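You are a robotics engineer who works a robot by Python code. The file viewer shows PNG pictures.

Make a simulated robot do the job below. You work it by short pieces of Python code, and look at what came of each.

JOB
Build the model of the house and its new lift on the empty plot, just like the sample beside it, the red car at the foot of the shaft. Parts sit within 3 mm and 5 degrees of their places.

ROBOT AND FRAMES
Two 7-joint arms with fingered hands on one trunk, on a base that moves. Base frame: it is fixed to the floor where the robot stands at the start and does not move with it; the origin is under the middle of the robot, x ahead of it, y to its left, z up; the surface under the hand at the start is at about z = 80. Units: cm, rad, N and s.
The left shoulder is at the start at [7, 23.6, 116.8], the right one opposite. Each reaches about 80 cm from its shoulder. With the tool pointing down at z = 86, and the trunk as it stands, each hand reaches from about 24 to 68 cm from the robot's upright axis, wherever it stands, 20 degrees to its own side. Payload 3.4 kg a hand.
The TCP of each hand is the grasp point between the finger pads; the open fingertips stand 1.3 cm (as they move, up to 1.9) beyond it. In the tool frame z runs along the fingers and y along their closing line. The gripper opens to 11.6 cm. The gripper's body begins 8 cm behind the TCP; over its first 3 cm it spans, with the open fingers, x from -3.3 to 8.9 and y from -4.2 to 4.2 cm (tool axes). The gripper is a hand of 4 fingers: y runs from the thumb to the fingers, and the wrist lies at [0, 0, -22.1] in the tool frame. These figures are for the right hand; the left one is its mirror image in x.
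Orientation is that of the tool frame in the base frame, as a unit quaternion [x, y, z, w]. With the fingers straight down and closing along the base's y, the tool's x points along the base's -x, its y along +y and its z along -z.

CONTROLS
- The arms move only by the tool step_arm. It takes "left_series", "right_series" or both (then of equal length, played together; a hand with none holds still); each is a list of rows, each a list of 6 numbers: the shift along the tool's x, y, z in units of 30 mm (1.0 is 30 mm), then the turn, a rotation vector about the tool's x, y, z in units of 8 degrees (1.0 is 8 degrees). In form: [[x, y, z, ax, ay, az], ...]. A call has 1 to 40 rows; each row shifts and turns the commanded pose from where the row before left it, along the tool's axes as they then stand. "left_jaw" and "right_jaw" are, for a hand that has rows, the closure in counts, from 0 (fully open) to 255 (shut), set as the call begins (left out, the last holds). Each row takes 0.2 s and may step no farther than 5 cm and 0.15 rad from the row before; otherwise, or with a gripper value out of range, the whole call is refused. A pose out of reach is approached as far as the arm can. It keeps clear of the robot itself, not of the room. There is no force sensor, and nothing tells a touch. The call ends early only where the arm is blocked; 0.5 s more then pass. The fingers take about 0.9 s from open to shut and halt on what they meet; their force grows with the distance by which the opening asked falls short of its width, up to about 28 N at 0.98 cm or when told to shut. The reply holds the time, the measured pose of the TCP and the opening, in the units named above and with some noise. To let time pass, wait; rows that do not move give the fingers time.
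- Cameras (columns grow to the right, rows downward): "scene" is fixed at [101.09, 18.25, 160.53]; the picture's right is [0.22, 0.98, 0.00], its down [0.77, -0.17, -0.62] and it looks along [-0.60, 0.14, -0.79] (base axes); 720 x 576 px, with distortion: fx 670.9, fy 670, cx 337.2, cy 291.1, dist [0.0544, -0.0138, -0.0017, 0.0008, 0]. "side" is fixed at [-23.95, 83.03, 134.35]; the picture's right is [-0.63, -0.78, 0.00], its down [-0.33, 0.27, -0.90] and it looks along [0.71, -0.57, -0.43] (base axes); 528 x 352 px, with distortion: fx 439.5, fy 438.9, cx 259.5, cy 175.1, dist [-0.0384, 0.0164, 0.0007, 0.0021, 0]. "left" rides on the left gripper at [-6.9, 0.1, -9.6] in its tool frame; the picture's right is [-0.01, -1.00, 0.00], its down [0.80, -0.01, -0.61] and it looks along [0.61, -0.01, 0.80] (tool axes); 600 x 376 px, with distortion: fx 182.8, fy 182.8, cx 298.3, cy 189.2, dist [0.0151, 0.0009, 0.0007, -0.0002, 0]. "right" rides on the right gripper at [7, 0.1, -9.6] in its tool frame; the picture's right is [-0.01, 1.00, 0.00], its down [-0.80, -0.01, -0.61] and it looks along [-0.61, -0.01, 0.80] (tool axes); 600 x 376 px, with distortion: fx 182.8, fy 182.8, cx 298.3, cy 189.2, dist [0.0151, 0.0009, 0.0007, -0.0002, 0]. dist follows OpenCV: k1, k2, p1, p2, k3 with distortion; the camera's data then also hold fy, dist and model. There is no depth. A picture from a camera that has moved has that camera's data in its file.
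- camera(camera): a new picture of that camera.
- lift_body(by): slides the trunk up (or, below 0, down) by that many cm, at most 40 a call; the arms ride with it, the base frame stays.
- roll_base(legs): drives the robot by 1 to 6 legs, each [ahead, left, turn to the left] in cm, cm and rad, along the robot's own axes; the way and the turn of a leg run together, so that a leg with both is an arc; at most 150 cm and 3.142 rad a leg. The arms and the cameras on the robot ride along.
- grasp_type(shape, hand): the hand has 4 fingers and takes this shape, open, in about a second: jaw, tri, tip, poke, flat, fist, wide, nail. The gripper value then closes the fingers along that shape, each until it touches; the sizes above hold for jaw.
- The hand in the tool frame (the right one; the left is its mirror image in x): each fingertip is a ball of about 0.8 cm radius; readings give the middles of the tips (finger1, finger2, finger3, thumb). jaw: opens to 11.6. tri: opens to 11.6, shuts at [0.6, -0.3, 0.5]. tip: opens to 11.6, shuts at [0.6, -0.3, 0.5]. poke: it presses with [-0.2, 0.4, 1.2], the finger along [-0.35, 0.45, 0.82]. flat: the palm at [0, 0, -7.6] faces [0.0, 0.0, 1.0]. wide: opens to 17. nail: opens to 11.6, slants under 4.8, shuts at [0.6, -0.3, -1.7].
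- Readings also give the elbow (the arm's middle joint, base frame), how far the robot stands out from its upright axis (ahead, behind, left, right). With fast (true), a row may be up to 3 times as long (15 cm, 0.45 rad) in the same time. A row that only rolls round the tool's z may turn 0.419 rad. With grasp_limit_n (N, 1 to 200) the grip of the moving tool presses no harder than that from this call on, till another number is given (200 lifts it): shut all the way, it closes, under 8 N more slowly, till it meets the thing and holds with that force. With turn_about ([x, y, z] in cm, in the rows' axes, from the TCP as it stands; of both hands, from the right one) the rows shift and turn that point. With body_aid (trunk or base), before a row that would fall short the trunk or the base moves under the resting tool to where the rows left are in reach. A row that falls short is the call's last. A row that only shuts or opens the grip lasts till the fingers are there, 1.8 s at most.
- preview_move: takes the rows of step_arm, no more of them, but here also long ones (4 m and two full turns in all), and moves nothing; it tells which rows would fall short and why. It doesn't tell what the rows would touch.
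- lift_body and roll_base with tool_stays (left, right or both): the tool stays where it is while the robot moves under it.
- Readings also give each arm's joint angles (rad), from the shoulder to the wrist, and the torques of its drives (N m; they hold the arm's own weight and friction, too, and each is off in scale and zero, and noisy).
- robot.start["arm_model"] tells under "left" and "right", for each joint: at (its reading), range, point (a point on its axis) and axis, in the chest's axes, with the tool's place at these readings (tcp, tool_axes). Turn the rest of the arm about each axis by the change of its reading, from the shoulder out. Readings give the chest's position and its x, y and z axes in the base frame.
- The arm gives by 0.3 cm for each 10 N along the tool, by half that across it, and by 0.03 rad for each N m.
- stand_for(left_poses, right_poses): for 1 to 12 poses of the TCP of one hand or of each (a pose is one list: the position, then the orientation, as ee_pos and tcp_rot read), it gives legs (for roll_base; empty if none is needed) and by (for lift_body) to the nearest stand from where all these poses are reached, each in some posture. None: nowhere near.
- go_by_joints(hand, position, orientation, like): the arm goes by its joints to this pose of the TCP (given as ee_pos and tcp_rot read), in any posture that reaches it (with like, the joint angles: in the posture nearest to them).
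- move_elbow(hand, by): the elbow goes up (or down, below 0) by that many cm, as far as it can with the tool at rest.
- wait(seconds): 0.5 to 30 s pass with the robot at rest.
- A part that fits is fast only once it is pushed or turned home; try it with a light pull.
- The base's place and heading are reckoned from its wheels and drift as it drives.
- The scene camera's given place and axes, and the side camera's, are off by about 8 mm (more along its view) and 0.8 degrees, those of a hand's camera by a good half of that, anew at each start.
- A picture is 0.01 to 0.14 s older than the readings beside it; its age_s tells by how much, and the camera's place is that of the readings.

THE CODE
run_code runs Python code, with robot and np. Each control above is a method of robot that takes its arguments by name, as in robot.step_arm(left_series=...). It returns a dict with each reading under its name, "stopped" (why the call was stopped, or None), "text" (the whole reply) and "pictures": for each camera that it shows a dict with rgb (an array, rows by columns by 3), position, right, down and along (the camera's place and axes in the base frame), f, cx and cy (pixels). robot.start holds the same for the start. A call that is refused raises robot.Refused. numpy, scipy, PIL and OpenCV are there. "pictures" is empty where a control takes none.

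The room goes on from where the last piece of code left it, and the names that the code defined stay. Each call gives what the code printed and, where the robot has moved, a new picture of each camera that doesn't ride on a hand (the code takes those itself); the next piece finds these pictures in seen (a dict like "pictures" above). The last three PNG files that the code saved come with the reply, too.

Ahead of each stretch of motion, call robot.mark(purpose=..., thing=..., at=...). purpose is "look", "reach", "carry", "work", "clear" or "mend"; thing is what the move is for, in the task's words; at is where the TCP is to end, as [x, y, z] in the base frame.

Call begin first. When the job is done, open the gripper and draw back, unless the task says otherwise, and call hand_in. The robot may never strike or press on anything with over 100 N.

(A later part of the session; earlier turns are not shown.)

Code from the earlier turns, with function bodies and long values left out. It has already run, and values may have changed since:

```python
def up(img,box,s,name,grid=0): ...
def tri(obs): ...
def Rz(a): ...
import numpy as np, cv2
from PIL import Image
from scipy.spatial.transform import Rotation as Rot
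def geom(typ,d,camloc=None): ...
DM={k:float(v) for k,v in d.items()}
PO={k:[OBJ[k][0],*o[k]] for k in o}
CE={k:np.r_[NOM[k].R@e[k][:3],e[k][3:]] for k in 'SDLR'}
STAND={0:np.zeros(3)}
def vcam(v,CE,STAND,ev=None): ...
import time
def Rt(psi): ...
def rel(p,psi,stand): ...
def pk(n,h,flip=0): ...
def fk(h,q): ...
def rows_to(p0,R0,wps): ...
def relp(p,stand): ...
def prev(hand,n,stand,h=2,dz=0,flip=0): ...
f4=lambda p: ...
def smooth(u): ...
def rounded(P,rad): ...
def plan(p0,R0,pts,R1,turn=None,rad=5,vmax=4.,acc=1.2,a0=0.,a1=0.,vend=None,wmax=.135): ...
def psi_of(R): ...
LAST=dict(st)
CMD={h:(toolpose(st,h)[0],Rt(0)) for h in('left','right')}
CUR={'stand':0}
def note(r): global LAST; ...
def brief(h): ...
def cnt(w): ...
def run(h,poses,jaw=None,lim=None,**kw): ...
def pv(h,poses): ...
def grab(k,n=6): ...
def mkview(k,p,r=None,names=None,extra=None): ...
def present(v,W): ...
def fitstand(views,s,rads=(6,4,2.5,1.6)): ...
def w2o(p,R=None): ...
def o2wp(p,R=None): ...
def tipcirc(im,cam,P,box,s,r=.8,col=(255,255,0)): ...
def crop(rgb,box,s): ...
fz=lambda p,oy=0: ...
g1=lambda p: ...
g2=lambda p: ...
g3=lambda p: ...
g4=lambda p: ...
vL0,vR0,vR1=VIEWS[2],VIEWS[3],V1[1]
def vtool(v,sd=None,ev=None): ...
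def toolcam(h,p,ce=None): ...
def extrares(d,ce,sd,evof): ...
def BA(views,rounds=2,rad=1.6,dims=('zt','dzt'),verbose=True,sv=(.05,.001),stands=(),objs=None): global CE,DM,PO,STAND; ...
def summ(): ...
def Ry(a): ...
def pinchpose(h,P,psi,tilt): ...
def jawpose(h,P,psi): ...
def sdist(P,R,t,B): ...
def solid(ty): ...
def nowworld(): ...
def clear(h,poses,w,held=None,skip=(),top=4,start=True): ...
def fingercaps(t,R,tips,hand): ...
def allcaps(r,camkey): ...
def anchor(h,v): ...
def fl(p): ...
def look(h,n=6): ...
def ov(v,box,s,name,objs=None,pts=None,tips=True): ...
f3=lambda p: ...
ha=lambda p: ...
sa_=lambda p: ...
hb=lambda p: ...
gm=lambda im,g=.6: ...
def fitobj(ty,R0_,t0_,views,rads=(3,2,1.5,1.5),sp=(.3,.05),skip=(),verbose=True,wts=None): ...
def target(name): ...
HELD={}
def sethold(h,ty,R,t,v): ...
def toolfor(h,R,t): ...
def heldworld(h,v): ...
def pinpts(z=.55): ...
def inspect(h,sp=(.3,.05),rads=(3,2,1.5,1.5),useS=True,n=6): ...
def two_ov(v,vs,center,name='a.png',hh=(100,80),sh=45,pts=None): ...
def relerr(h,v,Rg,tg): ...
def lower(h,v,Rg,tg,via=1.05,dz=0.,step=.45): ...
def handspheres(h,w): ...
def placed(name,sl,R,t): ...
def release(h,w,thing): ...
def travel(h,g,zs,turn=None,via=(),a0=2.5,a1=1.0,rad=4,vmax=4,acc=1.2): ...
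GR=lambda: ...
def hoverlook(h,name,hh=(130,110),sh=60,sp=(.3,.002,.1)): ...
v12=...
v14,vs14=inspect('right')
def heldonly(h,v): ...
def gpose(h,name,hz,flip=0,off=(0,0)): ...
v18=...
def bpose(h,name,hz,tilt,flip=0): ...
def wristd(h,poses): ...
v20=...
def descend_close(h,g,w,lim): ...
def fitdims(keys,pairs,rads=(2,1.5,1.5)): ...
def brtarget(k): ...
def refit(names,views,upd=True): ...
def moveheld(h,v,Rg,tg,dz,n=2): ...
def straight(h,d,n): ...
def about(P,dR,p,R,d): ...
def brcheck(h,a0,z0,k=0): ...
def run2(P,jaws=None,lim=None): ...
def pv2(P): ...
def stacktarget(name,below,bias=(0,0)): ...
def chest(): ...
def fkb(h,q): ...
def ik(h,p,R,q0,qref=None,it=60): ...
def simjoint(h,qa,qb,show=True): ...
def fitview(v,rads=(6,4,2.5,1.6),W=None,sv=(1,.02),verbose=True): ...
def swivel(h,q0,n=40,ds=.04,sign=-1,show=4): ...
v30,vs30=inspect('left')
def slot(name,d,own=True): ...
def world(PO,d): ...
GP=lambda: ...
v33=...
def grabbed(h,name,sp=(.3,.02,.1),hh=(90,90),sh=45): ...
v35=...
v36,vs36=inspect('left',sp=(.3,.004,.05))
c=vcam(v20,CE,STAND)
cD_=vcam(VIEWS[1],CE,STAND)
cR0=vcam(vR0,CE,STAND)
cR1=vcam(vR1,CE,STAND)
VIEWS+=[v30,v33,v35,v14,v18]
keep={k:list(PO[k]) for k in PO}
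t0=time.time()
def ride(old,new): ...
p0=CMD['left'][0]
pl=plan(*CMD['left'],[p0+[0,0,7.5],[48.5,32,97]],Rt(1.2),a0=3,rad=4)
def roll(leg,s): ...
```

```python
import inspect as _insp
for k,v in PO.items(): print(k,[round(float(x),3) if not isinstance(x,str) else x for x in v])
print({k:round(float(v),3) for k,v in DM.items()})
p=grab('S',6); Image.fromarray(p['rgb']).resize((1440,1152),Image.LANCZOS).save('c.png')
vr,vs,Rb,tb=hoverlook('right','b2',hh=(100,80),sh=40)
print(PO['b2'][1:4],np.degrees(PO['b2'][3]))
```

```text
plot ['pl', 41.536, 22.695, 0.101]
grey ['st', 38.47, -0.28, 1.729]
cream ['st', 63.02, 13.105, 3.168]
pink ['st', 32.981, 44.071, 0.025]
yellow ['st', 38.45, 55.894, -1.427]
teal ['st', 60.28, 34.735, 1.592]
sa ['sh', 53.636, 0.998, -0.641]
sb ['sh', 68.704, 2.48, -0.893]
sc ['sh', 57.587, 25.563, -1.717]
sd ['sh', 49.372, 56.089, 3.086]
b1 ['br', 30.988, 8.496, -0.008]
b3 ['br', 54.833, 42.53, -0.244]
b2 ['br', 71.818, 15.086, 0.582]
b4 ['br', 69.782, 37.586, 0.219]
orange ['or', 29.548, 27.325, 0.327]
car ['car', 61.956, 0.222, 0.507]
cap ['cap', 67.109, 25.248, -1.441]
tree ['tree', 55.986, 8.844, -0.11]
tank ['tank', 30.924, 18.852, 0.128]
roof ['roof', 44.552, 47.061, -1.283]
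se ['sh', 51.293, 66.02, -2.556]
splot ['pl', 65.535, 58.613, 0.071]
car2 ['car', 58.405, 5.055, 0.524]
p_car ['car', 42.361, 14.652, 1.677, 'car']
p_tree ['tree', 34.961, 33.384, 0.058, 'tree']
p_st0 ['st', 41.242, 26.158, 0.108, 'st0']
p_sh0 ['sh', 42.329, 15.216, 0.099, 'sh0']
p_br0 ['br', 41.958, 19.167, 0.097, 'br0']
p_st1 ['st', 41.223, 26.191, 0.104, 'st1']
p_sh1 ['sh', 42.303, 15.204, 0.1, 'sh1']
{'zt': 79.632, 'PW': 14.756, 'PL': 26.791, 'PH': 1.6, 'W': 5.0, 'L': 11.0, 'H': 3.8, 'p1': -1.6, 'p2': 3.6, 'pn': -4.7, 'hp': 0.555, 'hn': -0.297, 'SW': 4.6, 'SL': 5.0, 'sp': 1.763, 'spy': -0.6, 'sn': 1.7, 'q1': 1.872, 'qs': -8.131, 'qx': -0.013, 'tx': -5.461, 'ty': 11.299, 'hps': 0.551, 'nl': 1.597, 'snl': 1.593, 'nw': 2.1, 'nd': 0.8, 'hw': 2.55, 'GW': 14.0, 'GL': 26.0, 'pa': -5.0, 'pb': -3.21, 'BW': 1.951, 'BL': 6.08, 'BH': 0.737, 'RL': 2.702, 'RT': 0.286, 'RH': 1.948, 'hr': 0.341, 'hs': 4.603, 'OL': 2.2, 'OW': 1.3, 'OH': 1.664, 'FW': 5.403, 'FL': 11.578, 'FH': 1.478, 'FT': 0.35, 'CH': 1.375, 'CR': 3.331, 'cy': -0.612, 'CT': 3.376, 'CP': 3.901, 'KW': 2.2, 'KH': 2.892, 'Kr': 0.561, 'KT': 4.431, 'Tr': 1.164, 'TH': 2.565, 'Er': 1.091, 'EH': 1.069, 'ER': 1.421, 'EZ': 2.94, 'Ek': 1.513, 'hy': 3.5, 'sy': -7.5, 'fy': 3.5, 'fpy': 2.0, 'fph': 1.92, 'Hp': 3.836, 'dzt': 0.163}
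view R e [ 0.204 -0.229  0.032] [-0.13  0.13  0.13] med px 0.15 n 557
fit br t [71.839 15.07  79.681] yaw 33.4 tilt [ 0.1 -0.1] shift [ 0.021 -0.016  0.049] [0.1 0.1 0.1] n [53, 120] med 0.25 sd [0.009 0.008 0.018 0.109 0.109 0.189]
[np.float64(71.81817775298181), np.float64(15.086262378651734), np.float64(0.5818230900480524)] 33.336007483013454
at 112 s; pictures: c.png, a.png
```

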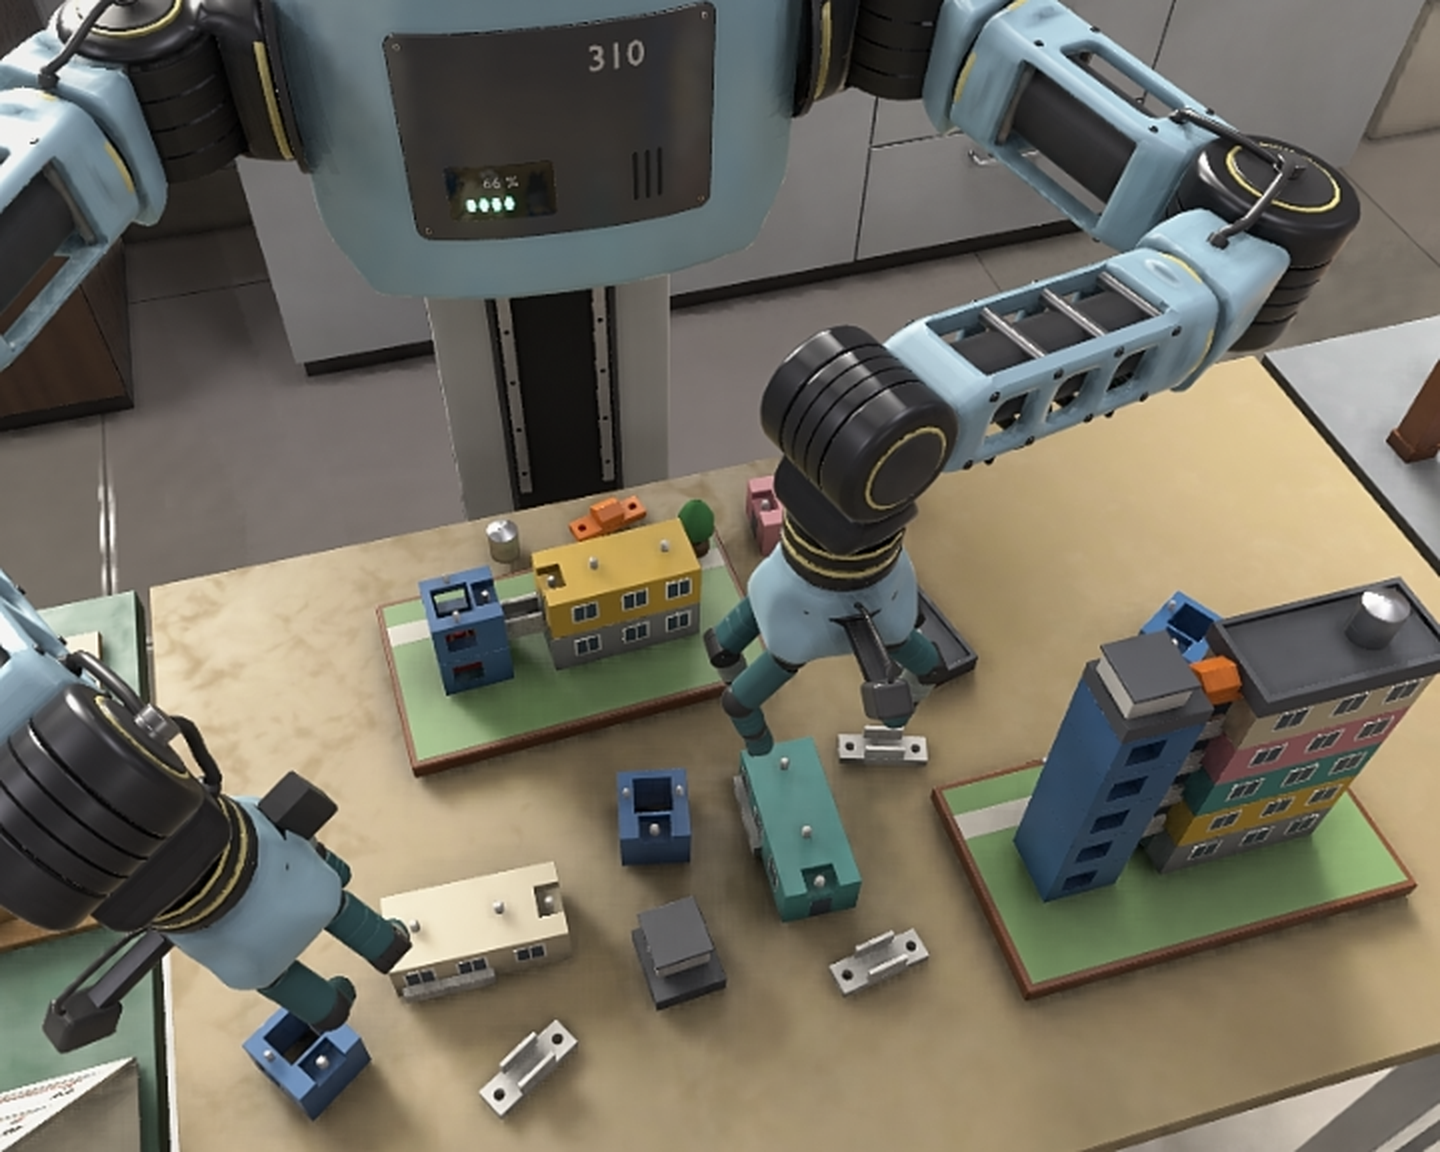

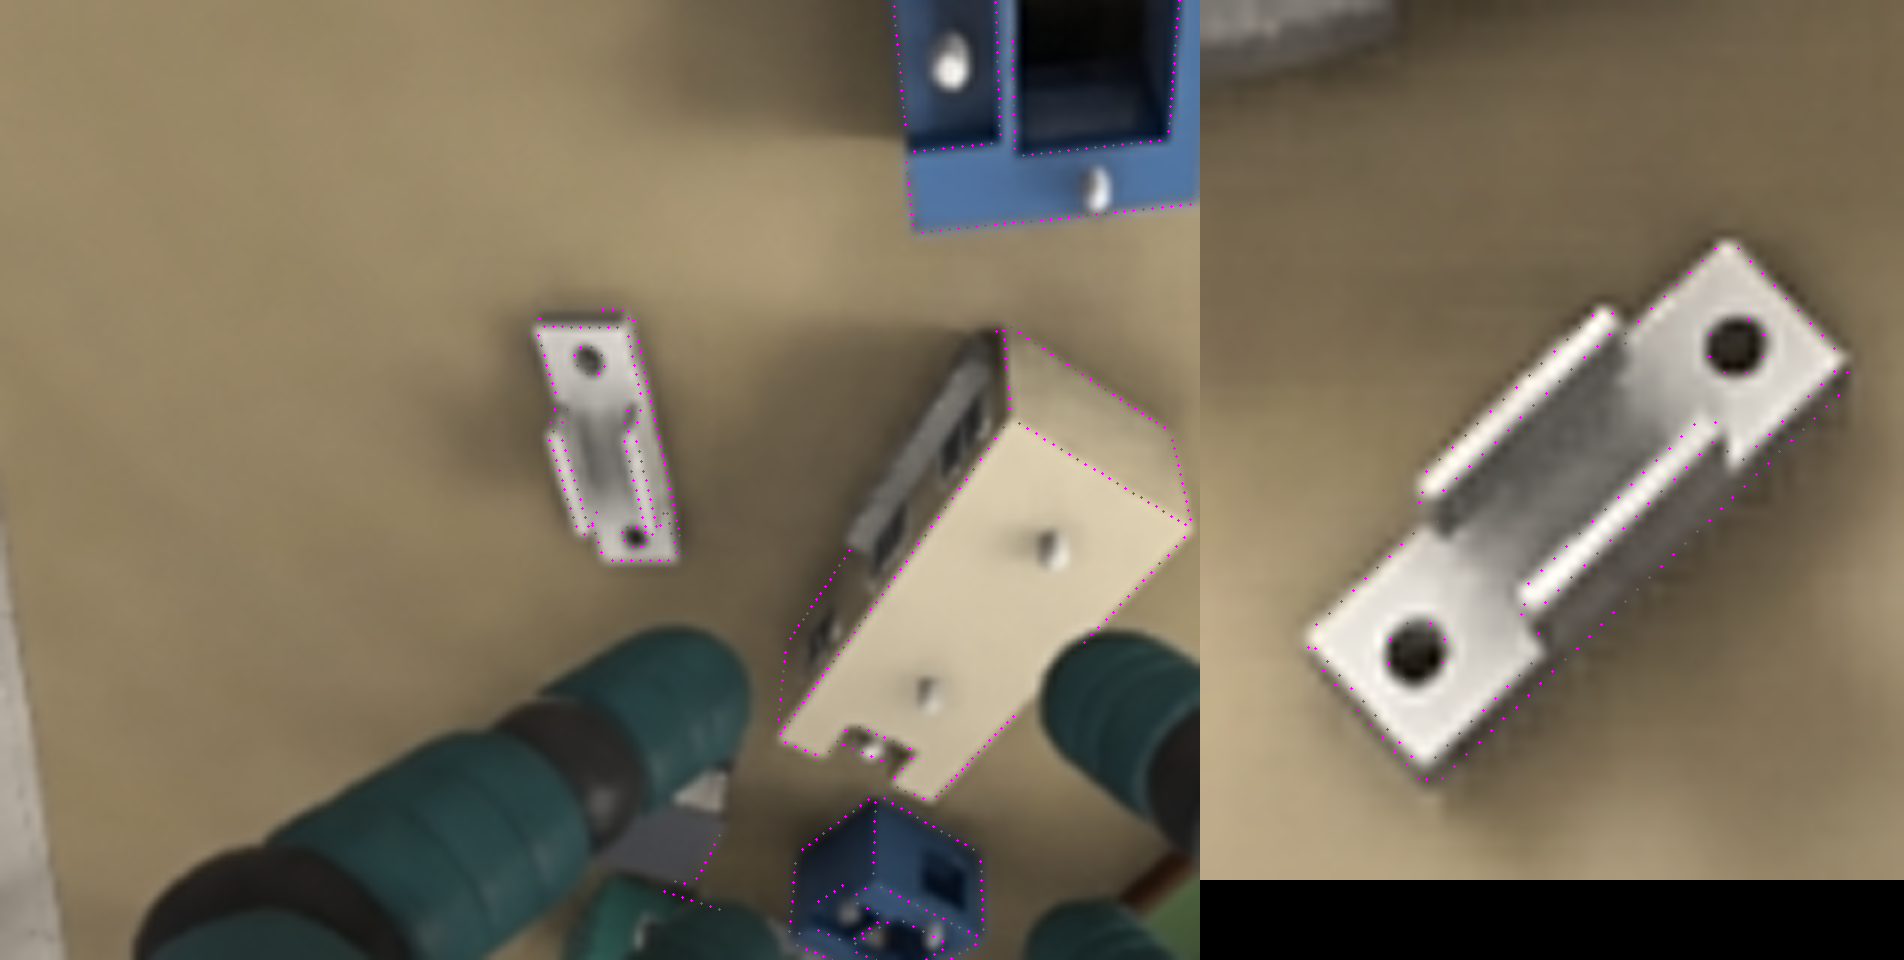

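```python
PO['b2'][1:4]=[71.83,15.08,np.radians(33.4)]
g=bpose('right','b2',1.33,17); print(g[0])
gh=(g[0]+[0,0,3.0],g[1])
poses=plan(*CMD['right'],[[gh[0][0],gh[0][1],gh[0][2]+3],gh[0]],gh[1],rad=4)
wristd('right',poses+[g]); clear('right',poses+[g],3.4,skip={'b2'}); pv('right',poses+plan(*gh,[g[0]],g[1],acc=.9))
Rg,tg=brtarget(1)
```

```text
[70.69  15.527 82.118]
wrist distance 51.2 .. 55.5
clear [('table', (0.24, 7)), ('cream', (1.08, 7)), ('cap', (3.67, 7)), ('sb', (4.78, 7))] of 8
preview 11 rows: every row is in reach
pin spacing 4.640 yaw 5.22 vs nominal [ 0.033 -0.007  0.   ]
at 112 s; pictures: scene, side
```

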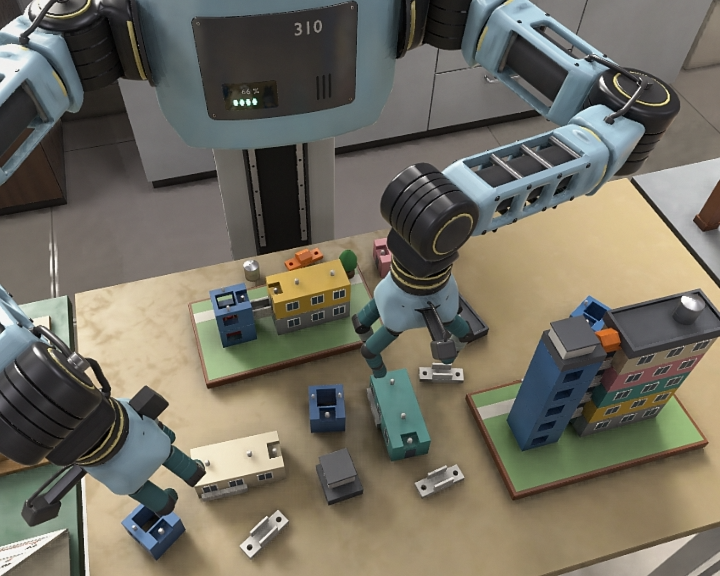

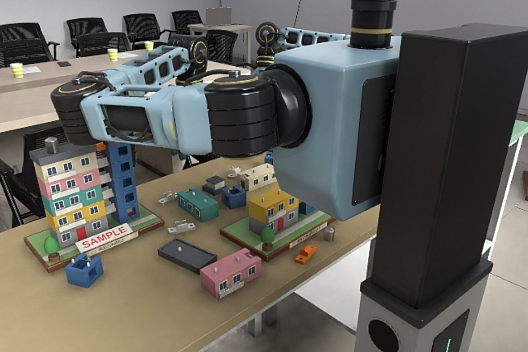

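```python
robot.mark(purpose='reach',thing='white bridge',at=fl(g[0]))
run('right',poses,jaw=cnt(3.4))
vr,vs,Rb,tb=hoverlook('right','b2',hh=(100,80),sh=40)
print(LAST['right_fingertips'])
```

```text
right t 114.3 stop None pos [70.53 15.95 85.02] psi 123.1 err [-0.16   0.423 -0.098] [ 0.11 -0.19  0.02] w 3.36 
   q [1.333, 0.295, -1.468, 0.869, -1.47, 1.454, -0.047] elbow [47.11, -3.12, 110.56] chest [14.11, 25.85, 116.75]
view R e [ 0.002 -0.317  0.09 ] [-0.07  0.09 -0.12] med px 0.22 n 850
fit br t [71.851 15.034 79.73 ] yaw 33.4 tilt [-0.  0.] shift [ 0.021 -0.046  0.098] [-0. -0.  0.] n [213, 2] med 0.38 sd [0.007 0.01  0.02  0.103 0.104 0.1  ]
[[1.88, 2.49, 0.44], [-1.84, 2.53, 0.54], [-1.87, -2.48, 0.54], [1.93, -2.41, 0.56]]
at 114 s; pictures: scene, side, a.png
```

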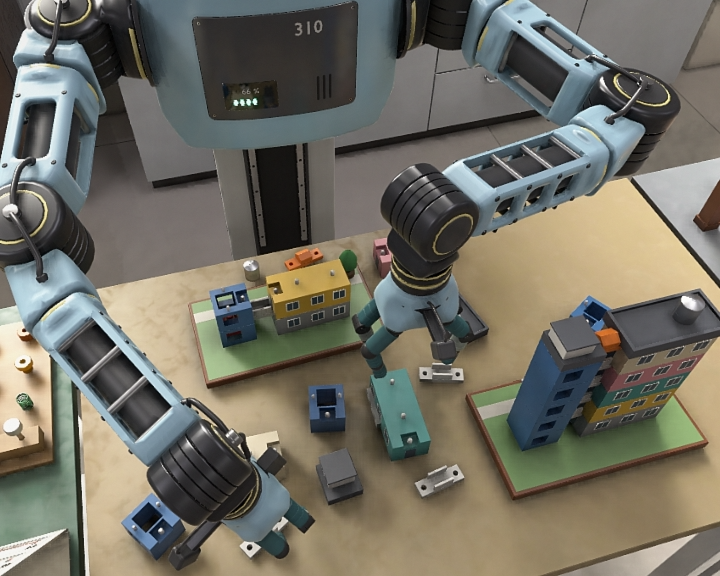

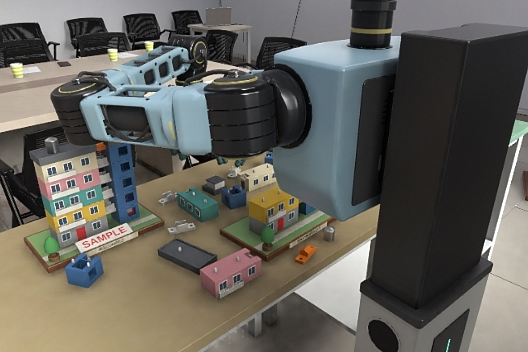

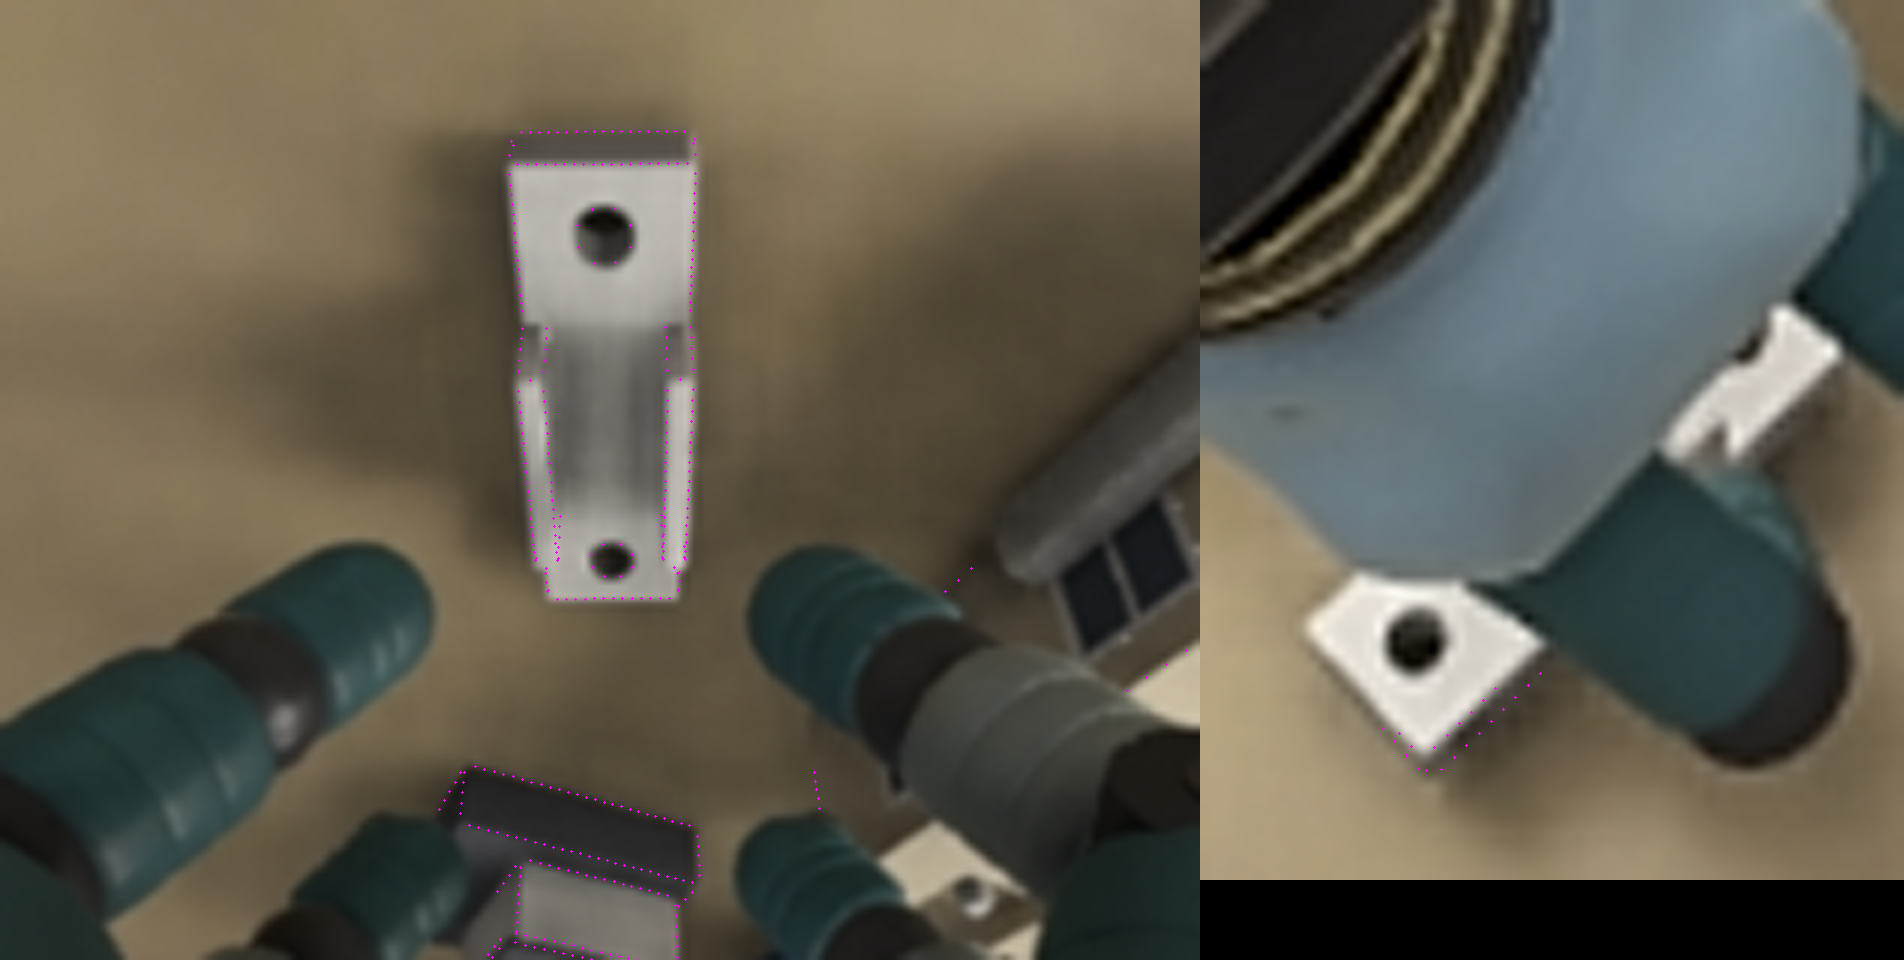

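```python
DM0=dict(DM); PO0={k:list(v) for k,v in PO.items()}
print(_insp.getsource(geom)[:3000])
fitdims(['BH','BW','BL','RH','RL','RT','hs','hr'],[(vr,'b2')])
print(PO['b2'],{k:round(DM0[k],3) for k in ['BH','BW','BL','RH','RL','RT','hs','hr']})
R_,t_=fitobj(*world(PO,DM)['b2'],[vr],skip={'b2'},sp=(.3,.002,.1))
```

```text
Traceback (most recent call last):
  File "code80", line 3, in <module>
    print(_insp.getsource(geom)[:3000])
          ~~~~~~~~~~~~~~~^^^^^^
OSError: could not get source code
at 114 s; pictures: none, as the robot has not moved
```

```python
for ty in ['br','or','roof','cap']:
    g_=geom(ty,DM); print(ty,len(g_)); print(np.array(g_[1]).round(2))
fitdims(['BH','BW','BL','RH','RL','RT','hs','hr'],[(vr,'b2')])
print(PO['b2'],{k:round(DM0[k],3) for k in ['BH','BW','BL','RH','RL','RT','hs','hr']})
R_,t_=fitobj(*world(PO,DM)['b2'],[vr],skip={'b2'},sp=(.3,.002,.1))
```

```text
br 2
[[-0.98  0.98 -3.04  3.04  0.    0.74]
 [ 0.69  0.98 -1.35  1.35  0.    1.95]
 [-0.98 -0.69 -1.35  1.35  0.    1.95]]
or 2
[[-0.98  0.98 -3.04  3.04  0.    0.74]
 [-0.98  0.98 -1.1   1.1   0.    1.36]
 [-0.65  0.65 -1.1   1.1   0.    1.66]]
roof 2
[[-2.7   2.7  -5.79  5.79  0.    1.48]]
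cap 2
[[-2.3   2.3  -2.5   2.5   0.    1.38]
 [-1.67  1.67 -2.28  1.05  0.    3.38]
 [-1.95  1.95 -2.56  1.34  3.18  3.38]]
{'BH': 0.706, 'BW': 1.983, 'BL': 6.139, 'RH': 1.93, 'RL': 2.758, 'RT': 0.288, 'hs': 4.614, 'hr': 0.347}
['br', np.float64(71.80849482206065), np.float64(15.104181831581961), np.float64(0.5834632508525364)] {'BH': 0.737, 'BW': 1.951, 'BL': 6.08, 'RH': 1.948, 'RL': 2.702, 'RT': 0.286, 'hs': 4.603, 'hr': 0.341}
fit br t [71.808 15.105 79.631] yaw 33.4 tilt [-0. -0.] shift [-0.     0.001 -0.001] [ 0. -0. -0.] n [215] med 0.26 sd [0.007 0.01  0.02  0.102 0.104 0.099]
at 114 s; pictures: none, as the robot has not moved
```

```python
PO['b2'][1:4]=[71.82,15.09,np.radians(33.4)]
g=bpose('right','b2',1.33,17)
descend_close('right',g,None,9)
v,vs=grabbed('right','b2')
print(HELD['right'][2],np.degrees(Rot.from_matrix(HELD['right'][1]).as_euler('xyz')).round(1))
```

```text
right t 115.6 stop None pos [70.52 15.81 82.19] psi 123.1 err [-0.16   0.273  0.072] [ 0.11 -0.19  0.02] w 3.36 
   q [1.288, 0.269, -1.48, 0.81, -1.482, 1.408, -0.089] elbow [46.76, -2.3, 109.76] chest [14.11, 25.86, 116.75]
right t 117.0 stop None pos [70.56 15.87 82.13] psi 123.1 err [-0.12   0.333  0.012] [ 0.07 -0.02 -0.01] w 1.29 
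   q [1.288, 0.269, -1.48, 0.815, -1.482, 1.407, -0.086] elbow [46.76, -2.3, 109.76] chest [14.11, 25.86, 116.75]
[[1.94, 1.82, 0.46], [-1.84, 0.74, 0.46], [-1.89, -0.91, 0.39], [1.83, -1.71, 0.46]]
view R e [ 0.073 -0.245 -0.04 ] [-0.08  0.01 -0.14] med px 0.27 n 661
fit br t [71.713 15.073 79.581] yaw 33.4 tilt [0.3 0. ] shift [-0.107 -0.017 -0.051] [-0.   0.3 -0. ] n [199, 0] med 0.32 sd [0.011 0.015 0.018 0.209 0.258 0.148]
[2.184 0.156 1.917] [163.2  -0.4 -90. ]
at 117 s; pictures: scene, side, b.png
```

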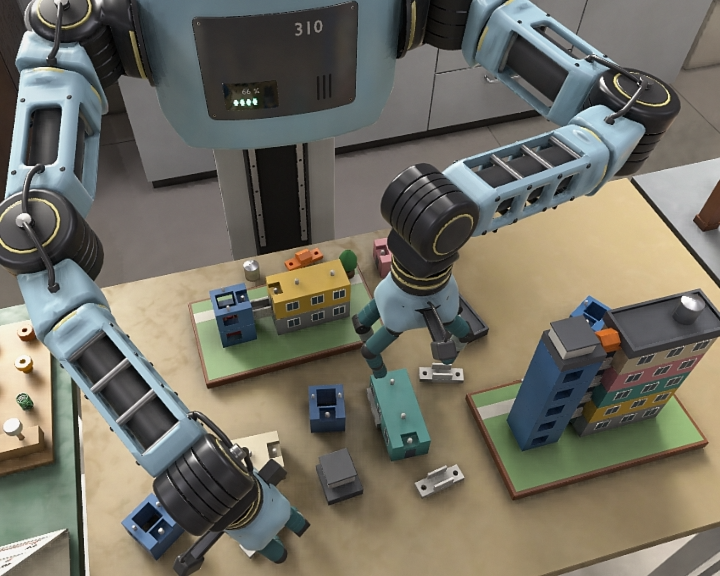

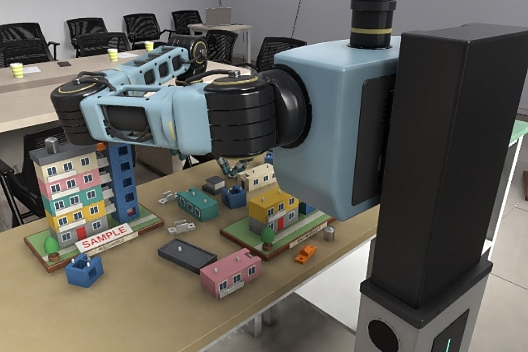

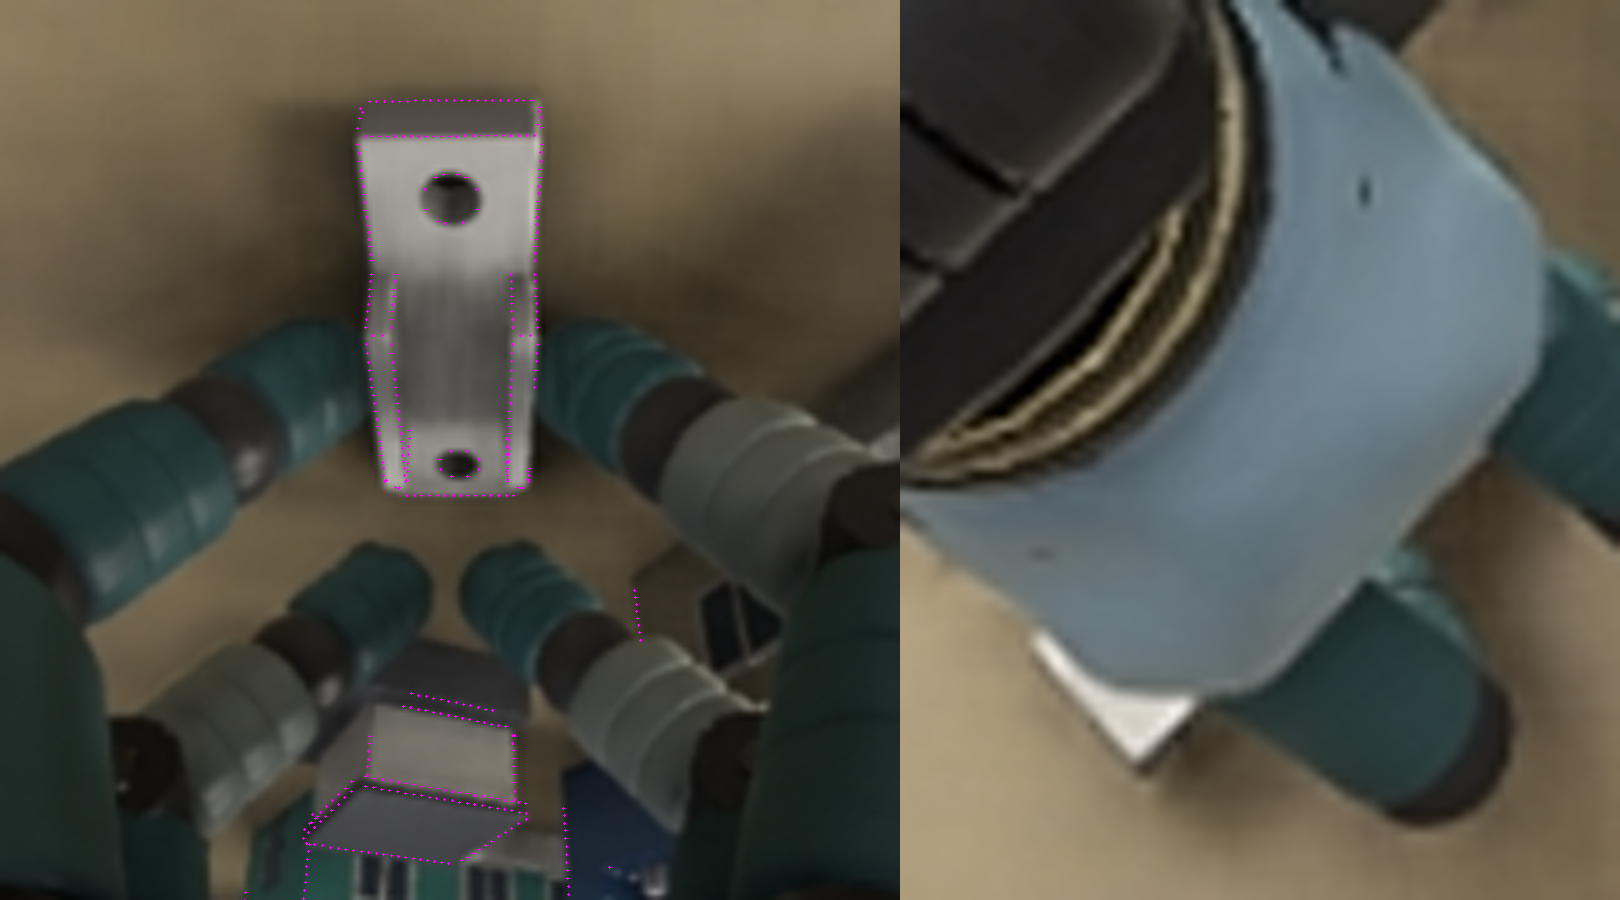

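```python
for k in ['BH','BW','BL','RH','RL','RT','hs','hr']: DM[k]=.6*DM[k]+.4*DM0[k]
ty,R,t=v['extra']['held']; R,t=fitobj(ty,R,t,[v],sp=(.3,.02,.1),rads=(2,1.5)); v['extra']={'held':(ty,R,t)}; sethold('right',ty,R,t,v)
Rg,tg=brtarget(1)
gh=toolfor('right',Rg,tg+[0,0,1.4]); print(gh[0],np.degrees(np.arctan2(-gh[1][1,0],-gh[1][0,0])))
poses=travel('right',gh,zs=gh[0][2]+2.0,rad=4)
wristd('right',poses); clear('right',poses,2,held=HELD['right'],start=False,top=8); pv('right',poses)
print(np.array([p for p,R in poses]).round(1))
```

```text
fit br t [71.737 15.036 79.618] yaw 33.3 tilt [0.2 0.1] shift [ 0.024 -0.037  0.037] [-0.1 -0.1 -0. ] n [199] med 0.32 sd [0.011 0.015 0.018 0.209 0.257 0.148]
pin spacing 4.640 yaw 5.22 vs nominal [ 0.033 -0.007  0.   ]
[41.654 20.061 91.865] 94.87634722389755
wrist distance 24.3 .. 55.4
clear [('p_st1/part', (0.6, 12)), ('p_sh1/part', (0.6, 12)), ('p_st1', (1.39, 12)), ('p_sh1', (1.56, 12)), ('table/part', (1.79, 0)), ('table', (1.98, 0)), ('cream', (2.11, 0)), ('p_br0/part', (3.26, 12))] of 14
preview 14 rows: every row is in reach
[[70.7 15.5 82.9]
 [70.7 15.5 84.9]
 [70.7 15.5 88. ]
 [70.5 15.6 91.6]
 [67.8 16.  93.8]
 [64.2 16.6 93.9]
 [60.6 17.1 93.9]
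 [57.1 17.7 93.9]
 [53.5 18.2 93.9]
 [49.9 18.8 93.9]
 [46.3 19.3 93.9]
 [43.3 19.8 93.7]
 [41.7 20.1 92.7]
 [41.7 20.1 91.9]]
at 117 s; pictures: scene, side
```

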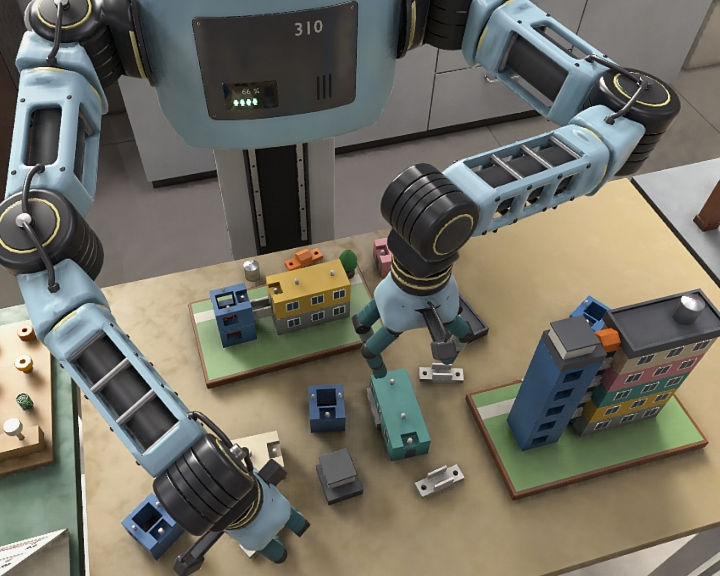

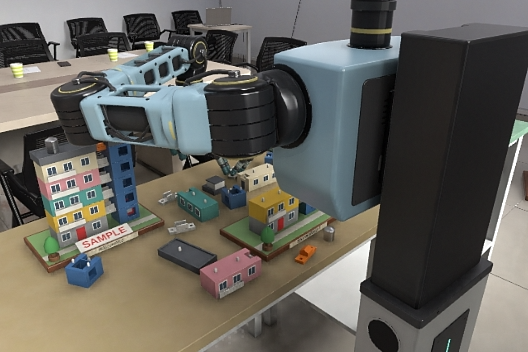

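```python
robot.mark(purpose='carry',thing='white bridge',at=fl(toolfor('right',Rg,tg)[0]))
run('right',poses)
v,vs=inspect('right')
refit(['p_st1','p_sh1'],[v,vs],upd=False)
relerr('right',v,Rg,tg); two_ov(v,vs,tg+[0,0,1.],hh=(75,75),sh=35)
```

```text
right t 121.1 stop None pos [41.3  20.13 91.95] psi 94.9 err [-0.354  0.069  0.085] [ 0.06 -0.06  0.17] w 0.9 
   q [1.349, 0.852, -1.511, 2.491, -1.745, 1.326, 1.532] elbow [40.3, -16.74, 112.27] chest [14.16, 25.85, 116.59]
view R e [ 0.122 -0.11   0.121] [-0.18  0.22  0.03] med px 0.19 n 1066
fit br t [41.732 18.959 89.511] yaw 4.4 tilt [-0.7 -0.7] shift [ 0.011 -0.024 -0.019] [ 0.8 -0.9 -1. ] n [182, 48] med 0.37 sd [0.009 0.009 0.011 0.142 0.298 0.149]
fit st t [41.212 26.19  85.087] yaw 6.1 tilt [-0.1  0.1] shift [-0.011 -0.001  0.055] [-0.1 -0.1  0.1] n [43, 136] med 0.35 sd [0.012 0.012 0.016 0.143 0.129 0.137]
fit sh t [42.304 15.193 85.054] yaw 5.8 tilt [-0.2  0. ] shift [ 0.001 -0.011  0.022] [-0.  -0.2  0.1] n [308, 156] med 0.4 sd [0.008 0.006 0.006 0.086 0.127 0.064]
part vs seat (seat axes): d [-0.212 -0.228  1.479] rot [ 0.6  -0.79 -0.78]
at 121 s; pictures: scene, side, a.png
```

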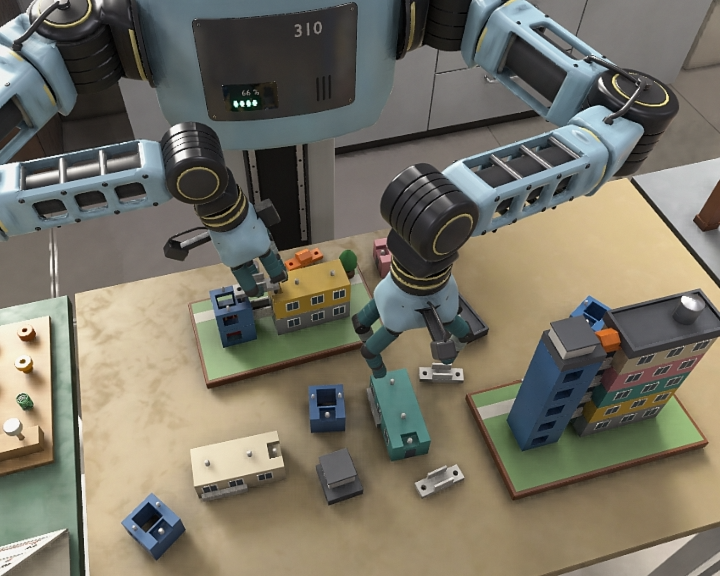

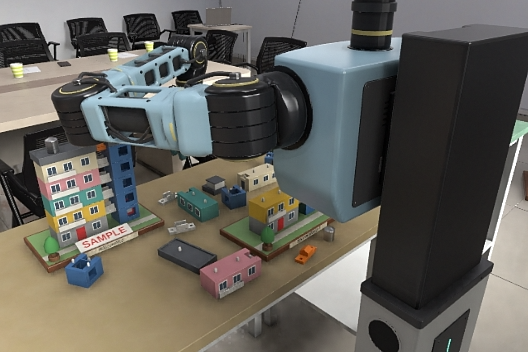

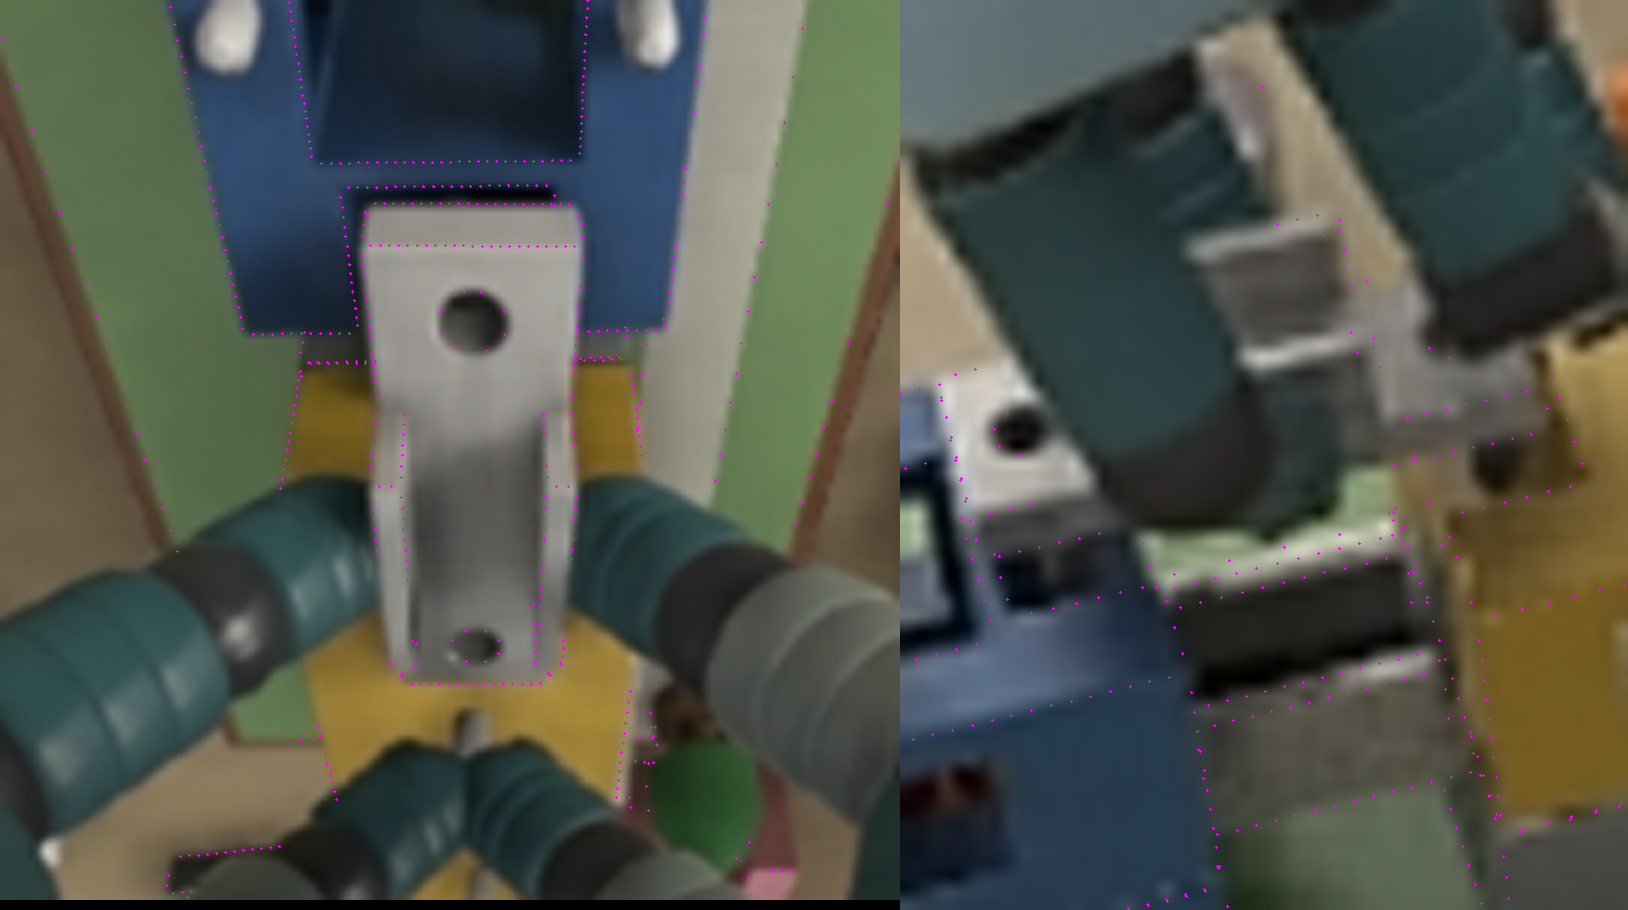

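```python
PO['p_st1'][1:4]=[41.217,26.19,0.105]; PO['p_sh1'][1:4]=[42.304,15.198,0.1005]
Rg,tg=brtarget(1)
clear('right',[toolfor('right',Rg,tg)],0.3,start=False)
moveheld('right',v,Rg,tg+Rg@[0,-.02,0],.97)
v,vs=brcheck('right',0,.97,k=1)
```

```text
pin spacing 4.646 yaw 5.23 vs nominal [ 0.032 -0.01   0.   ]
clear [('p_st1', (0.44, 0)), ('p_sh1', (0.79, 0)), ('p_br0', (2.05, 0)), ('p_st0', (3.41, 0))] of 1
right t 121.8 stop None pos [41.5  20.43 91.44] psi 95.8 err [-0.153  0.333  0.01 ] [ 0.44 -0.04  0.03] w 0.9 
   q [1.34, 0.833, -1.52, 2.459, -1.737, 1.326, 1.506] elbow [40.77, -16.41, 112.02] chest [14.17, 25.87, 116.59]
view R e [ 0.133 -0.275  0.041] [-0.15  0.12 -0.08] med px 0.24 n 1120
fit br t [41.933 19.233 89.042] yaw 5.2 tilt [ 0.1 -0.4] shift [0.011 0.03  0.04 ] [0.4 0.1 0. ] n [189, 30] med 0.32 sd [0.009 0.01  0.012 0.146 0.282 0.141]
part vs seat (seat axes): d [0.014 0.029 1.01 ] rot [0.46 0.05 0.01]
fit st t [41.195 26.201 85.058] yaw 6.3 tilt [-0.1  0.2] shift [-0.022  0.011  0.026] [-0.2 -0.1  0.3] n [40, 123] med 0.34 sd [0.012 0.012 0.016 0.141 0.127 0.13 ]
fit sh t [42.316 15.19  85.06 ] yaw 5.7 tilt [-0.4 -0.1] shift [ 0.012 -0.008  0.028] [ 0.1 -0.4 -0.1] n [328, 145] med 0.46 sd [0.008 0.007 0.006 0.093 0.13  0.059]
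p_st1 end of deck [ 0.024 -3.95   4.035] hole [ 0.01  -4.707  4.029]
p_sh1 end of deck [-0.005  1.004  3.986] hole [0.001 1.761 3.992]
at 122 s; pictures: scene, side, a.png
```

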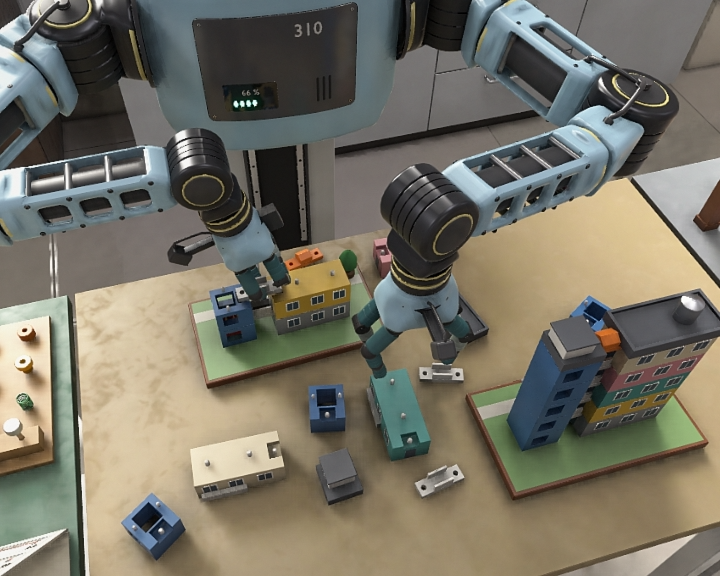

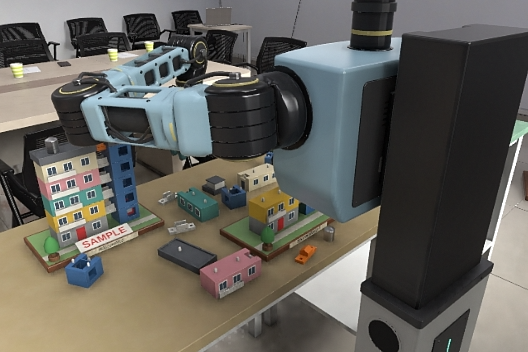

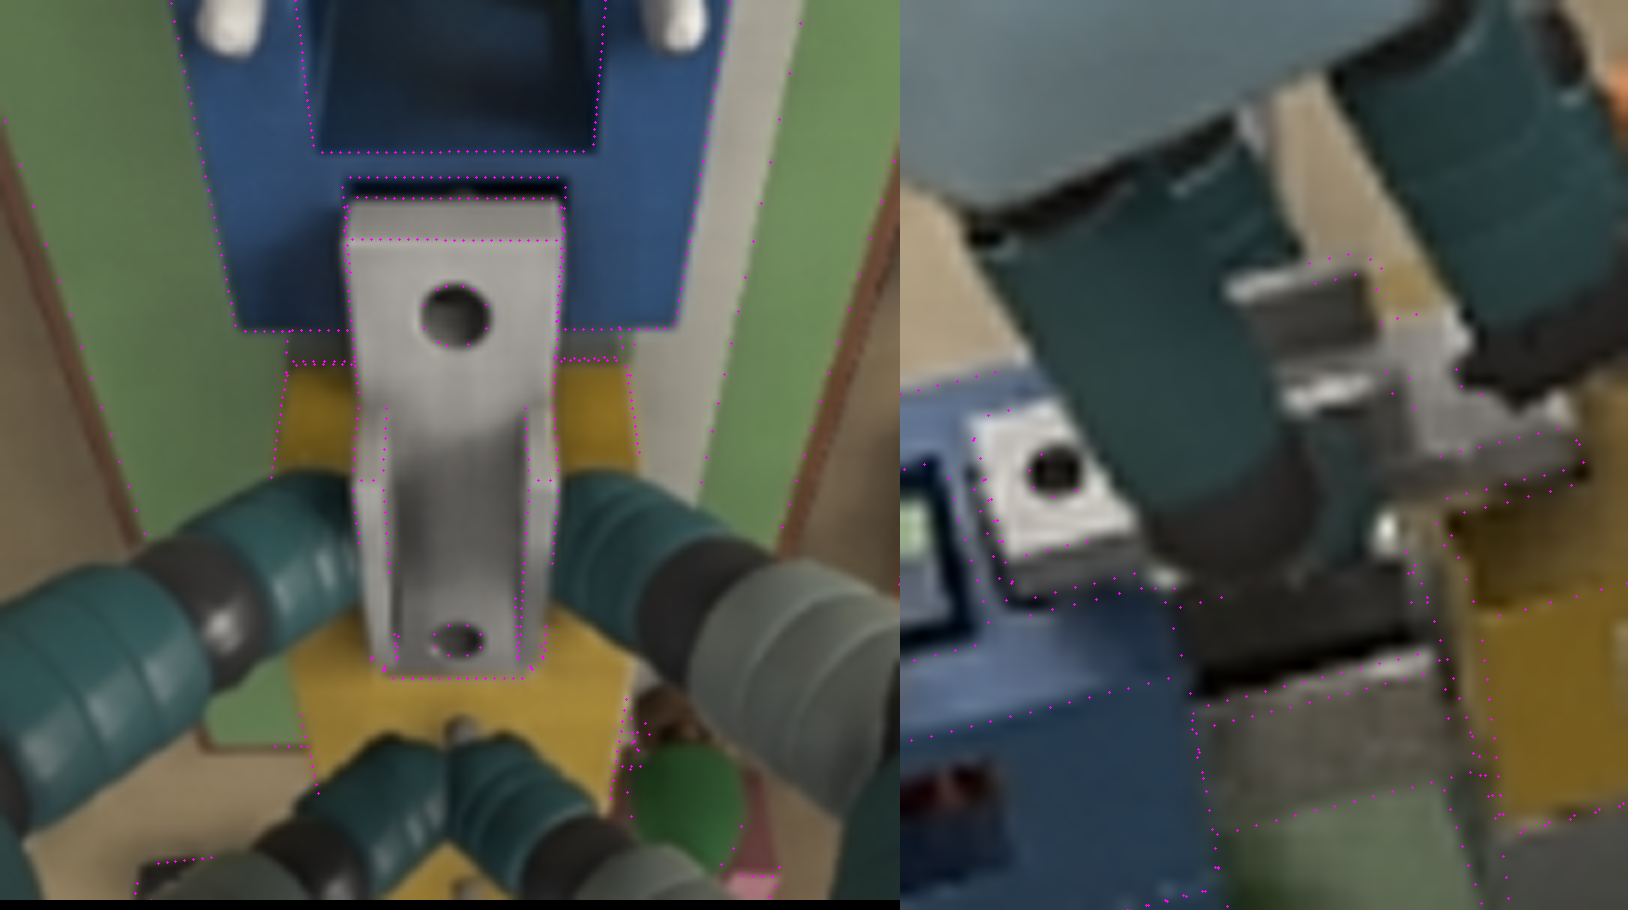

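```python
p,R=CMD['right']; d=Rg@[-.005,-.04,0]
run('right',[(p+d+[0,0,-.15],R),(p+d+[0,0,-.45],R),(p+d+[0,0,-.75],R),(p+d+[0,0,-1.03],R)])
v,vs=brcheck('right',0,0,k=1)
```

```text
right t 122.8 stop None pos [41.5  20.44 90.51] psi 95.8 err [-0.151  0.383  0.11 ] [ 0.44 -0.04  0.03] w 0.9 
   q [1.321, 0.831, -1.539, 2.452, -1.772, 1.312, 1.501] elbow [40.38, -16.18, 111.84] chest [14.15, 25.85, 116.59]
view R e [ 0.157 -0.342  0.203] [0.06 0.19 0.05] med px 0.21 n 1075
fit br t [41.961 19.222 88.117] yaw 5.3 tilt [ 0.1 -0.3] shift [0.039 0.019 0.085] [0.3 0.1 0.1] n [111, 33] med 0.64 sd [0.012 0.013 0.015 0.179 0.384 0.189]
part vs seat (seat axes): d [0.041 0.016 0.085] rot [0.3  0.04 0.1 ]
fit st t [41.184 26.167 85.025] yaw 6.3 tilt [-0.2  0.1] shift [-0.011 -0.034 -0.007] [-0.1 -0.2 -0. ] n [66, 136] med 0.39 sd [0.011 0.011 0.012 0.101 0.121 0.119]
fit sh t [42.339 15.219 85.034] yaw 5.4 tilt [-0.6 -0.5] shift [0.023 0.029 0.002] [ 0.5 -0.6 -0.3] n [304, 141] med 0.5 sd [0.007 0.006 0.006 0.083 0.122 0.057]
p_st1 end of deck [ 0.062 -3.931  3.102] hole [ 0.05  -4.689  3.098]
p_sh1 end of deck [-0.003  0.964  3.069] hole [-0.001  1.721  3.073]
at 123 s; pictures: scene, side, a.png
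```

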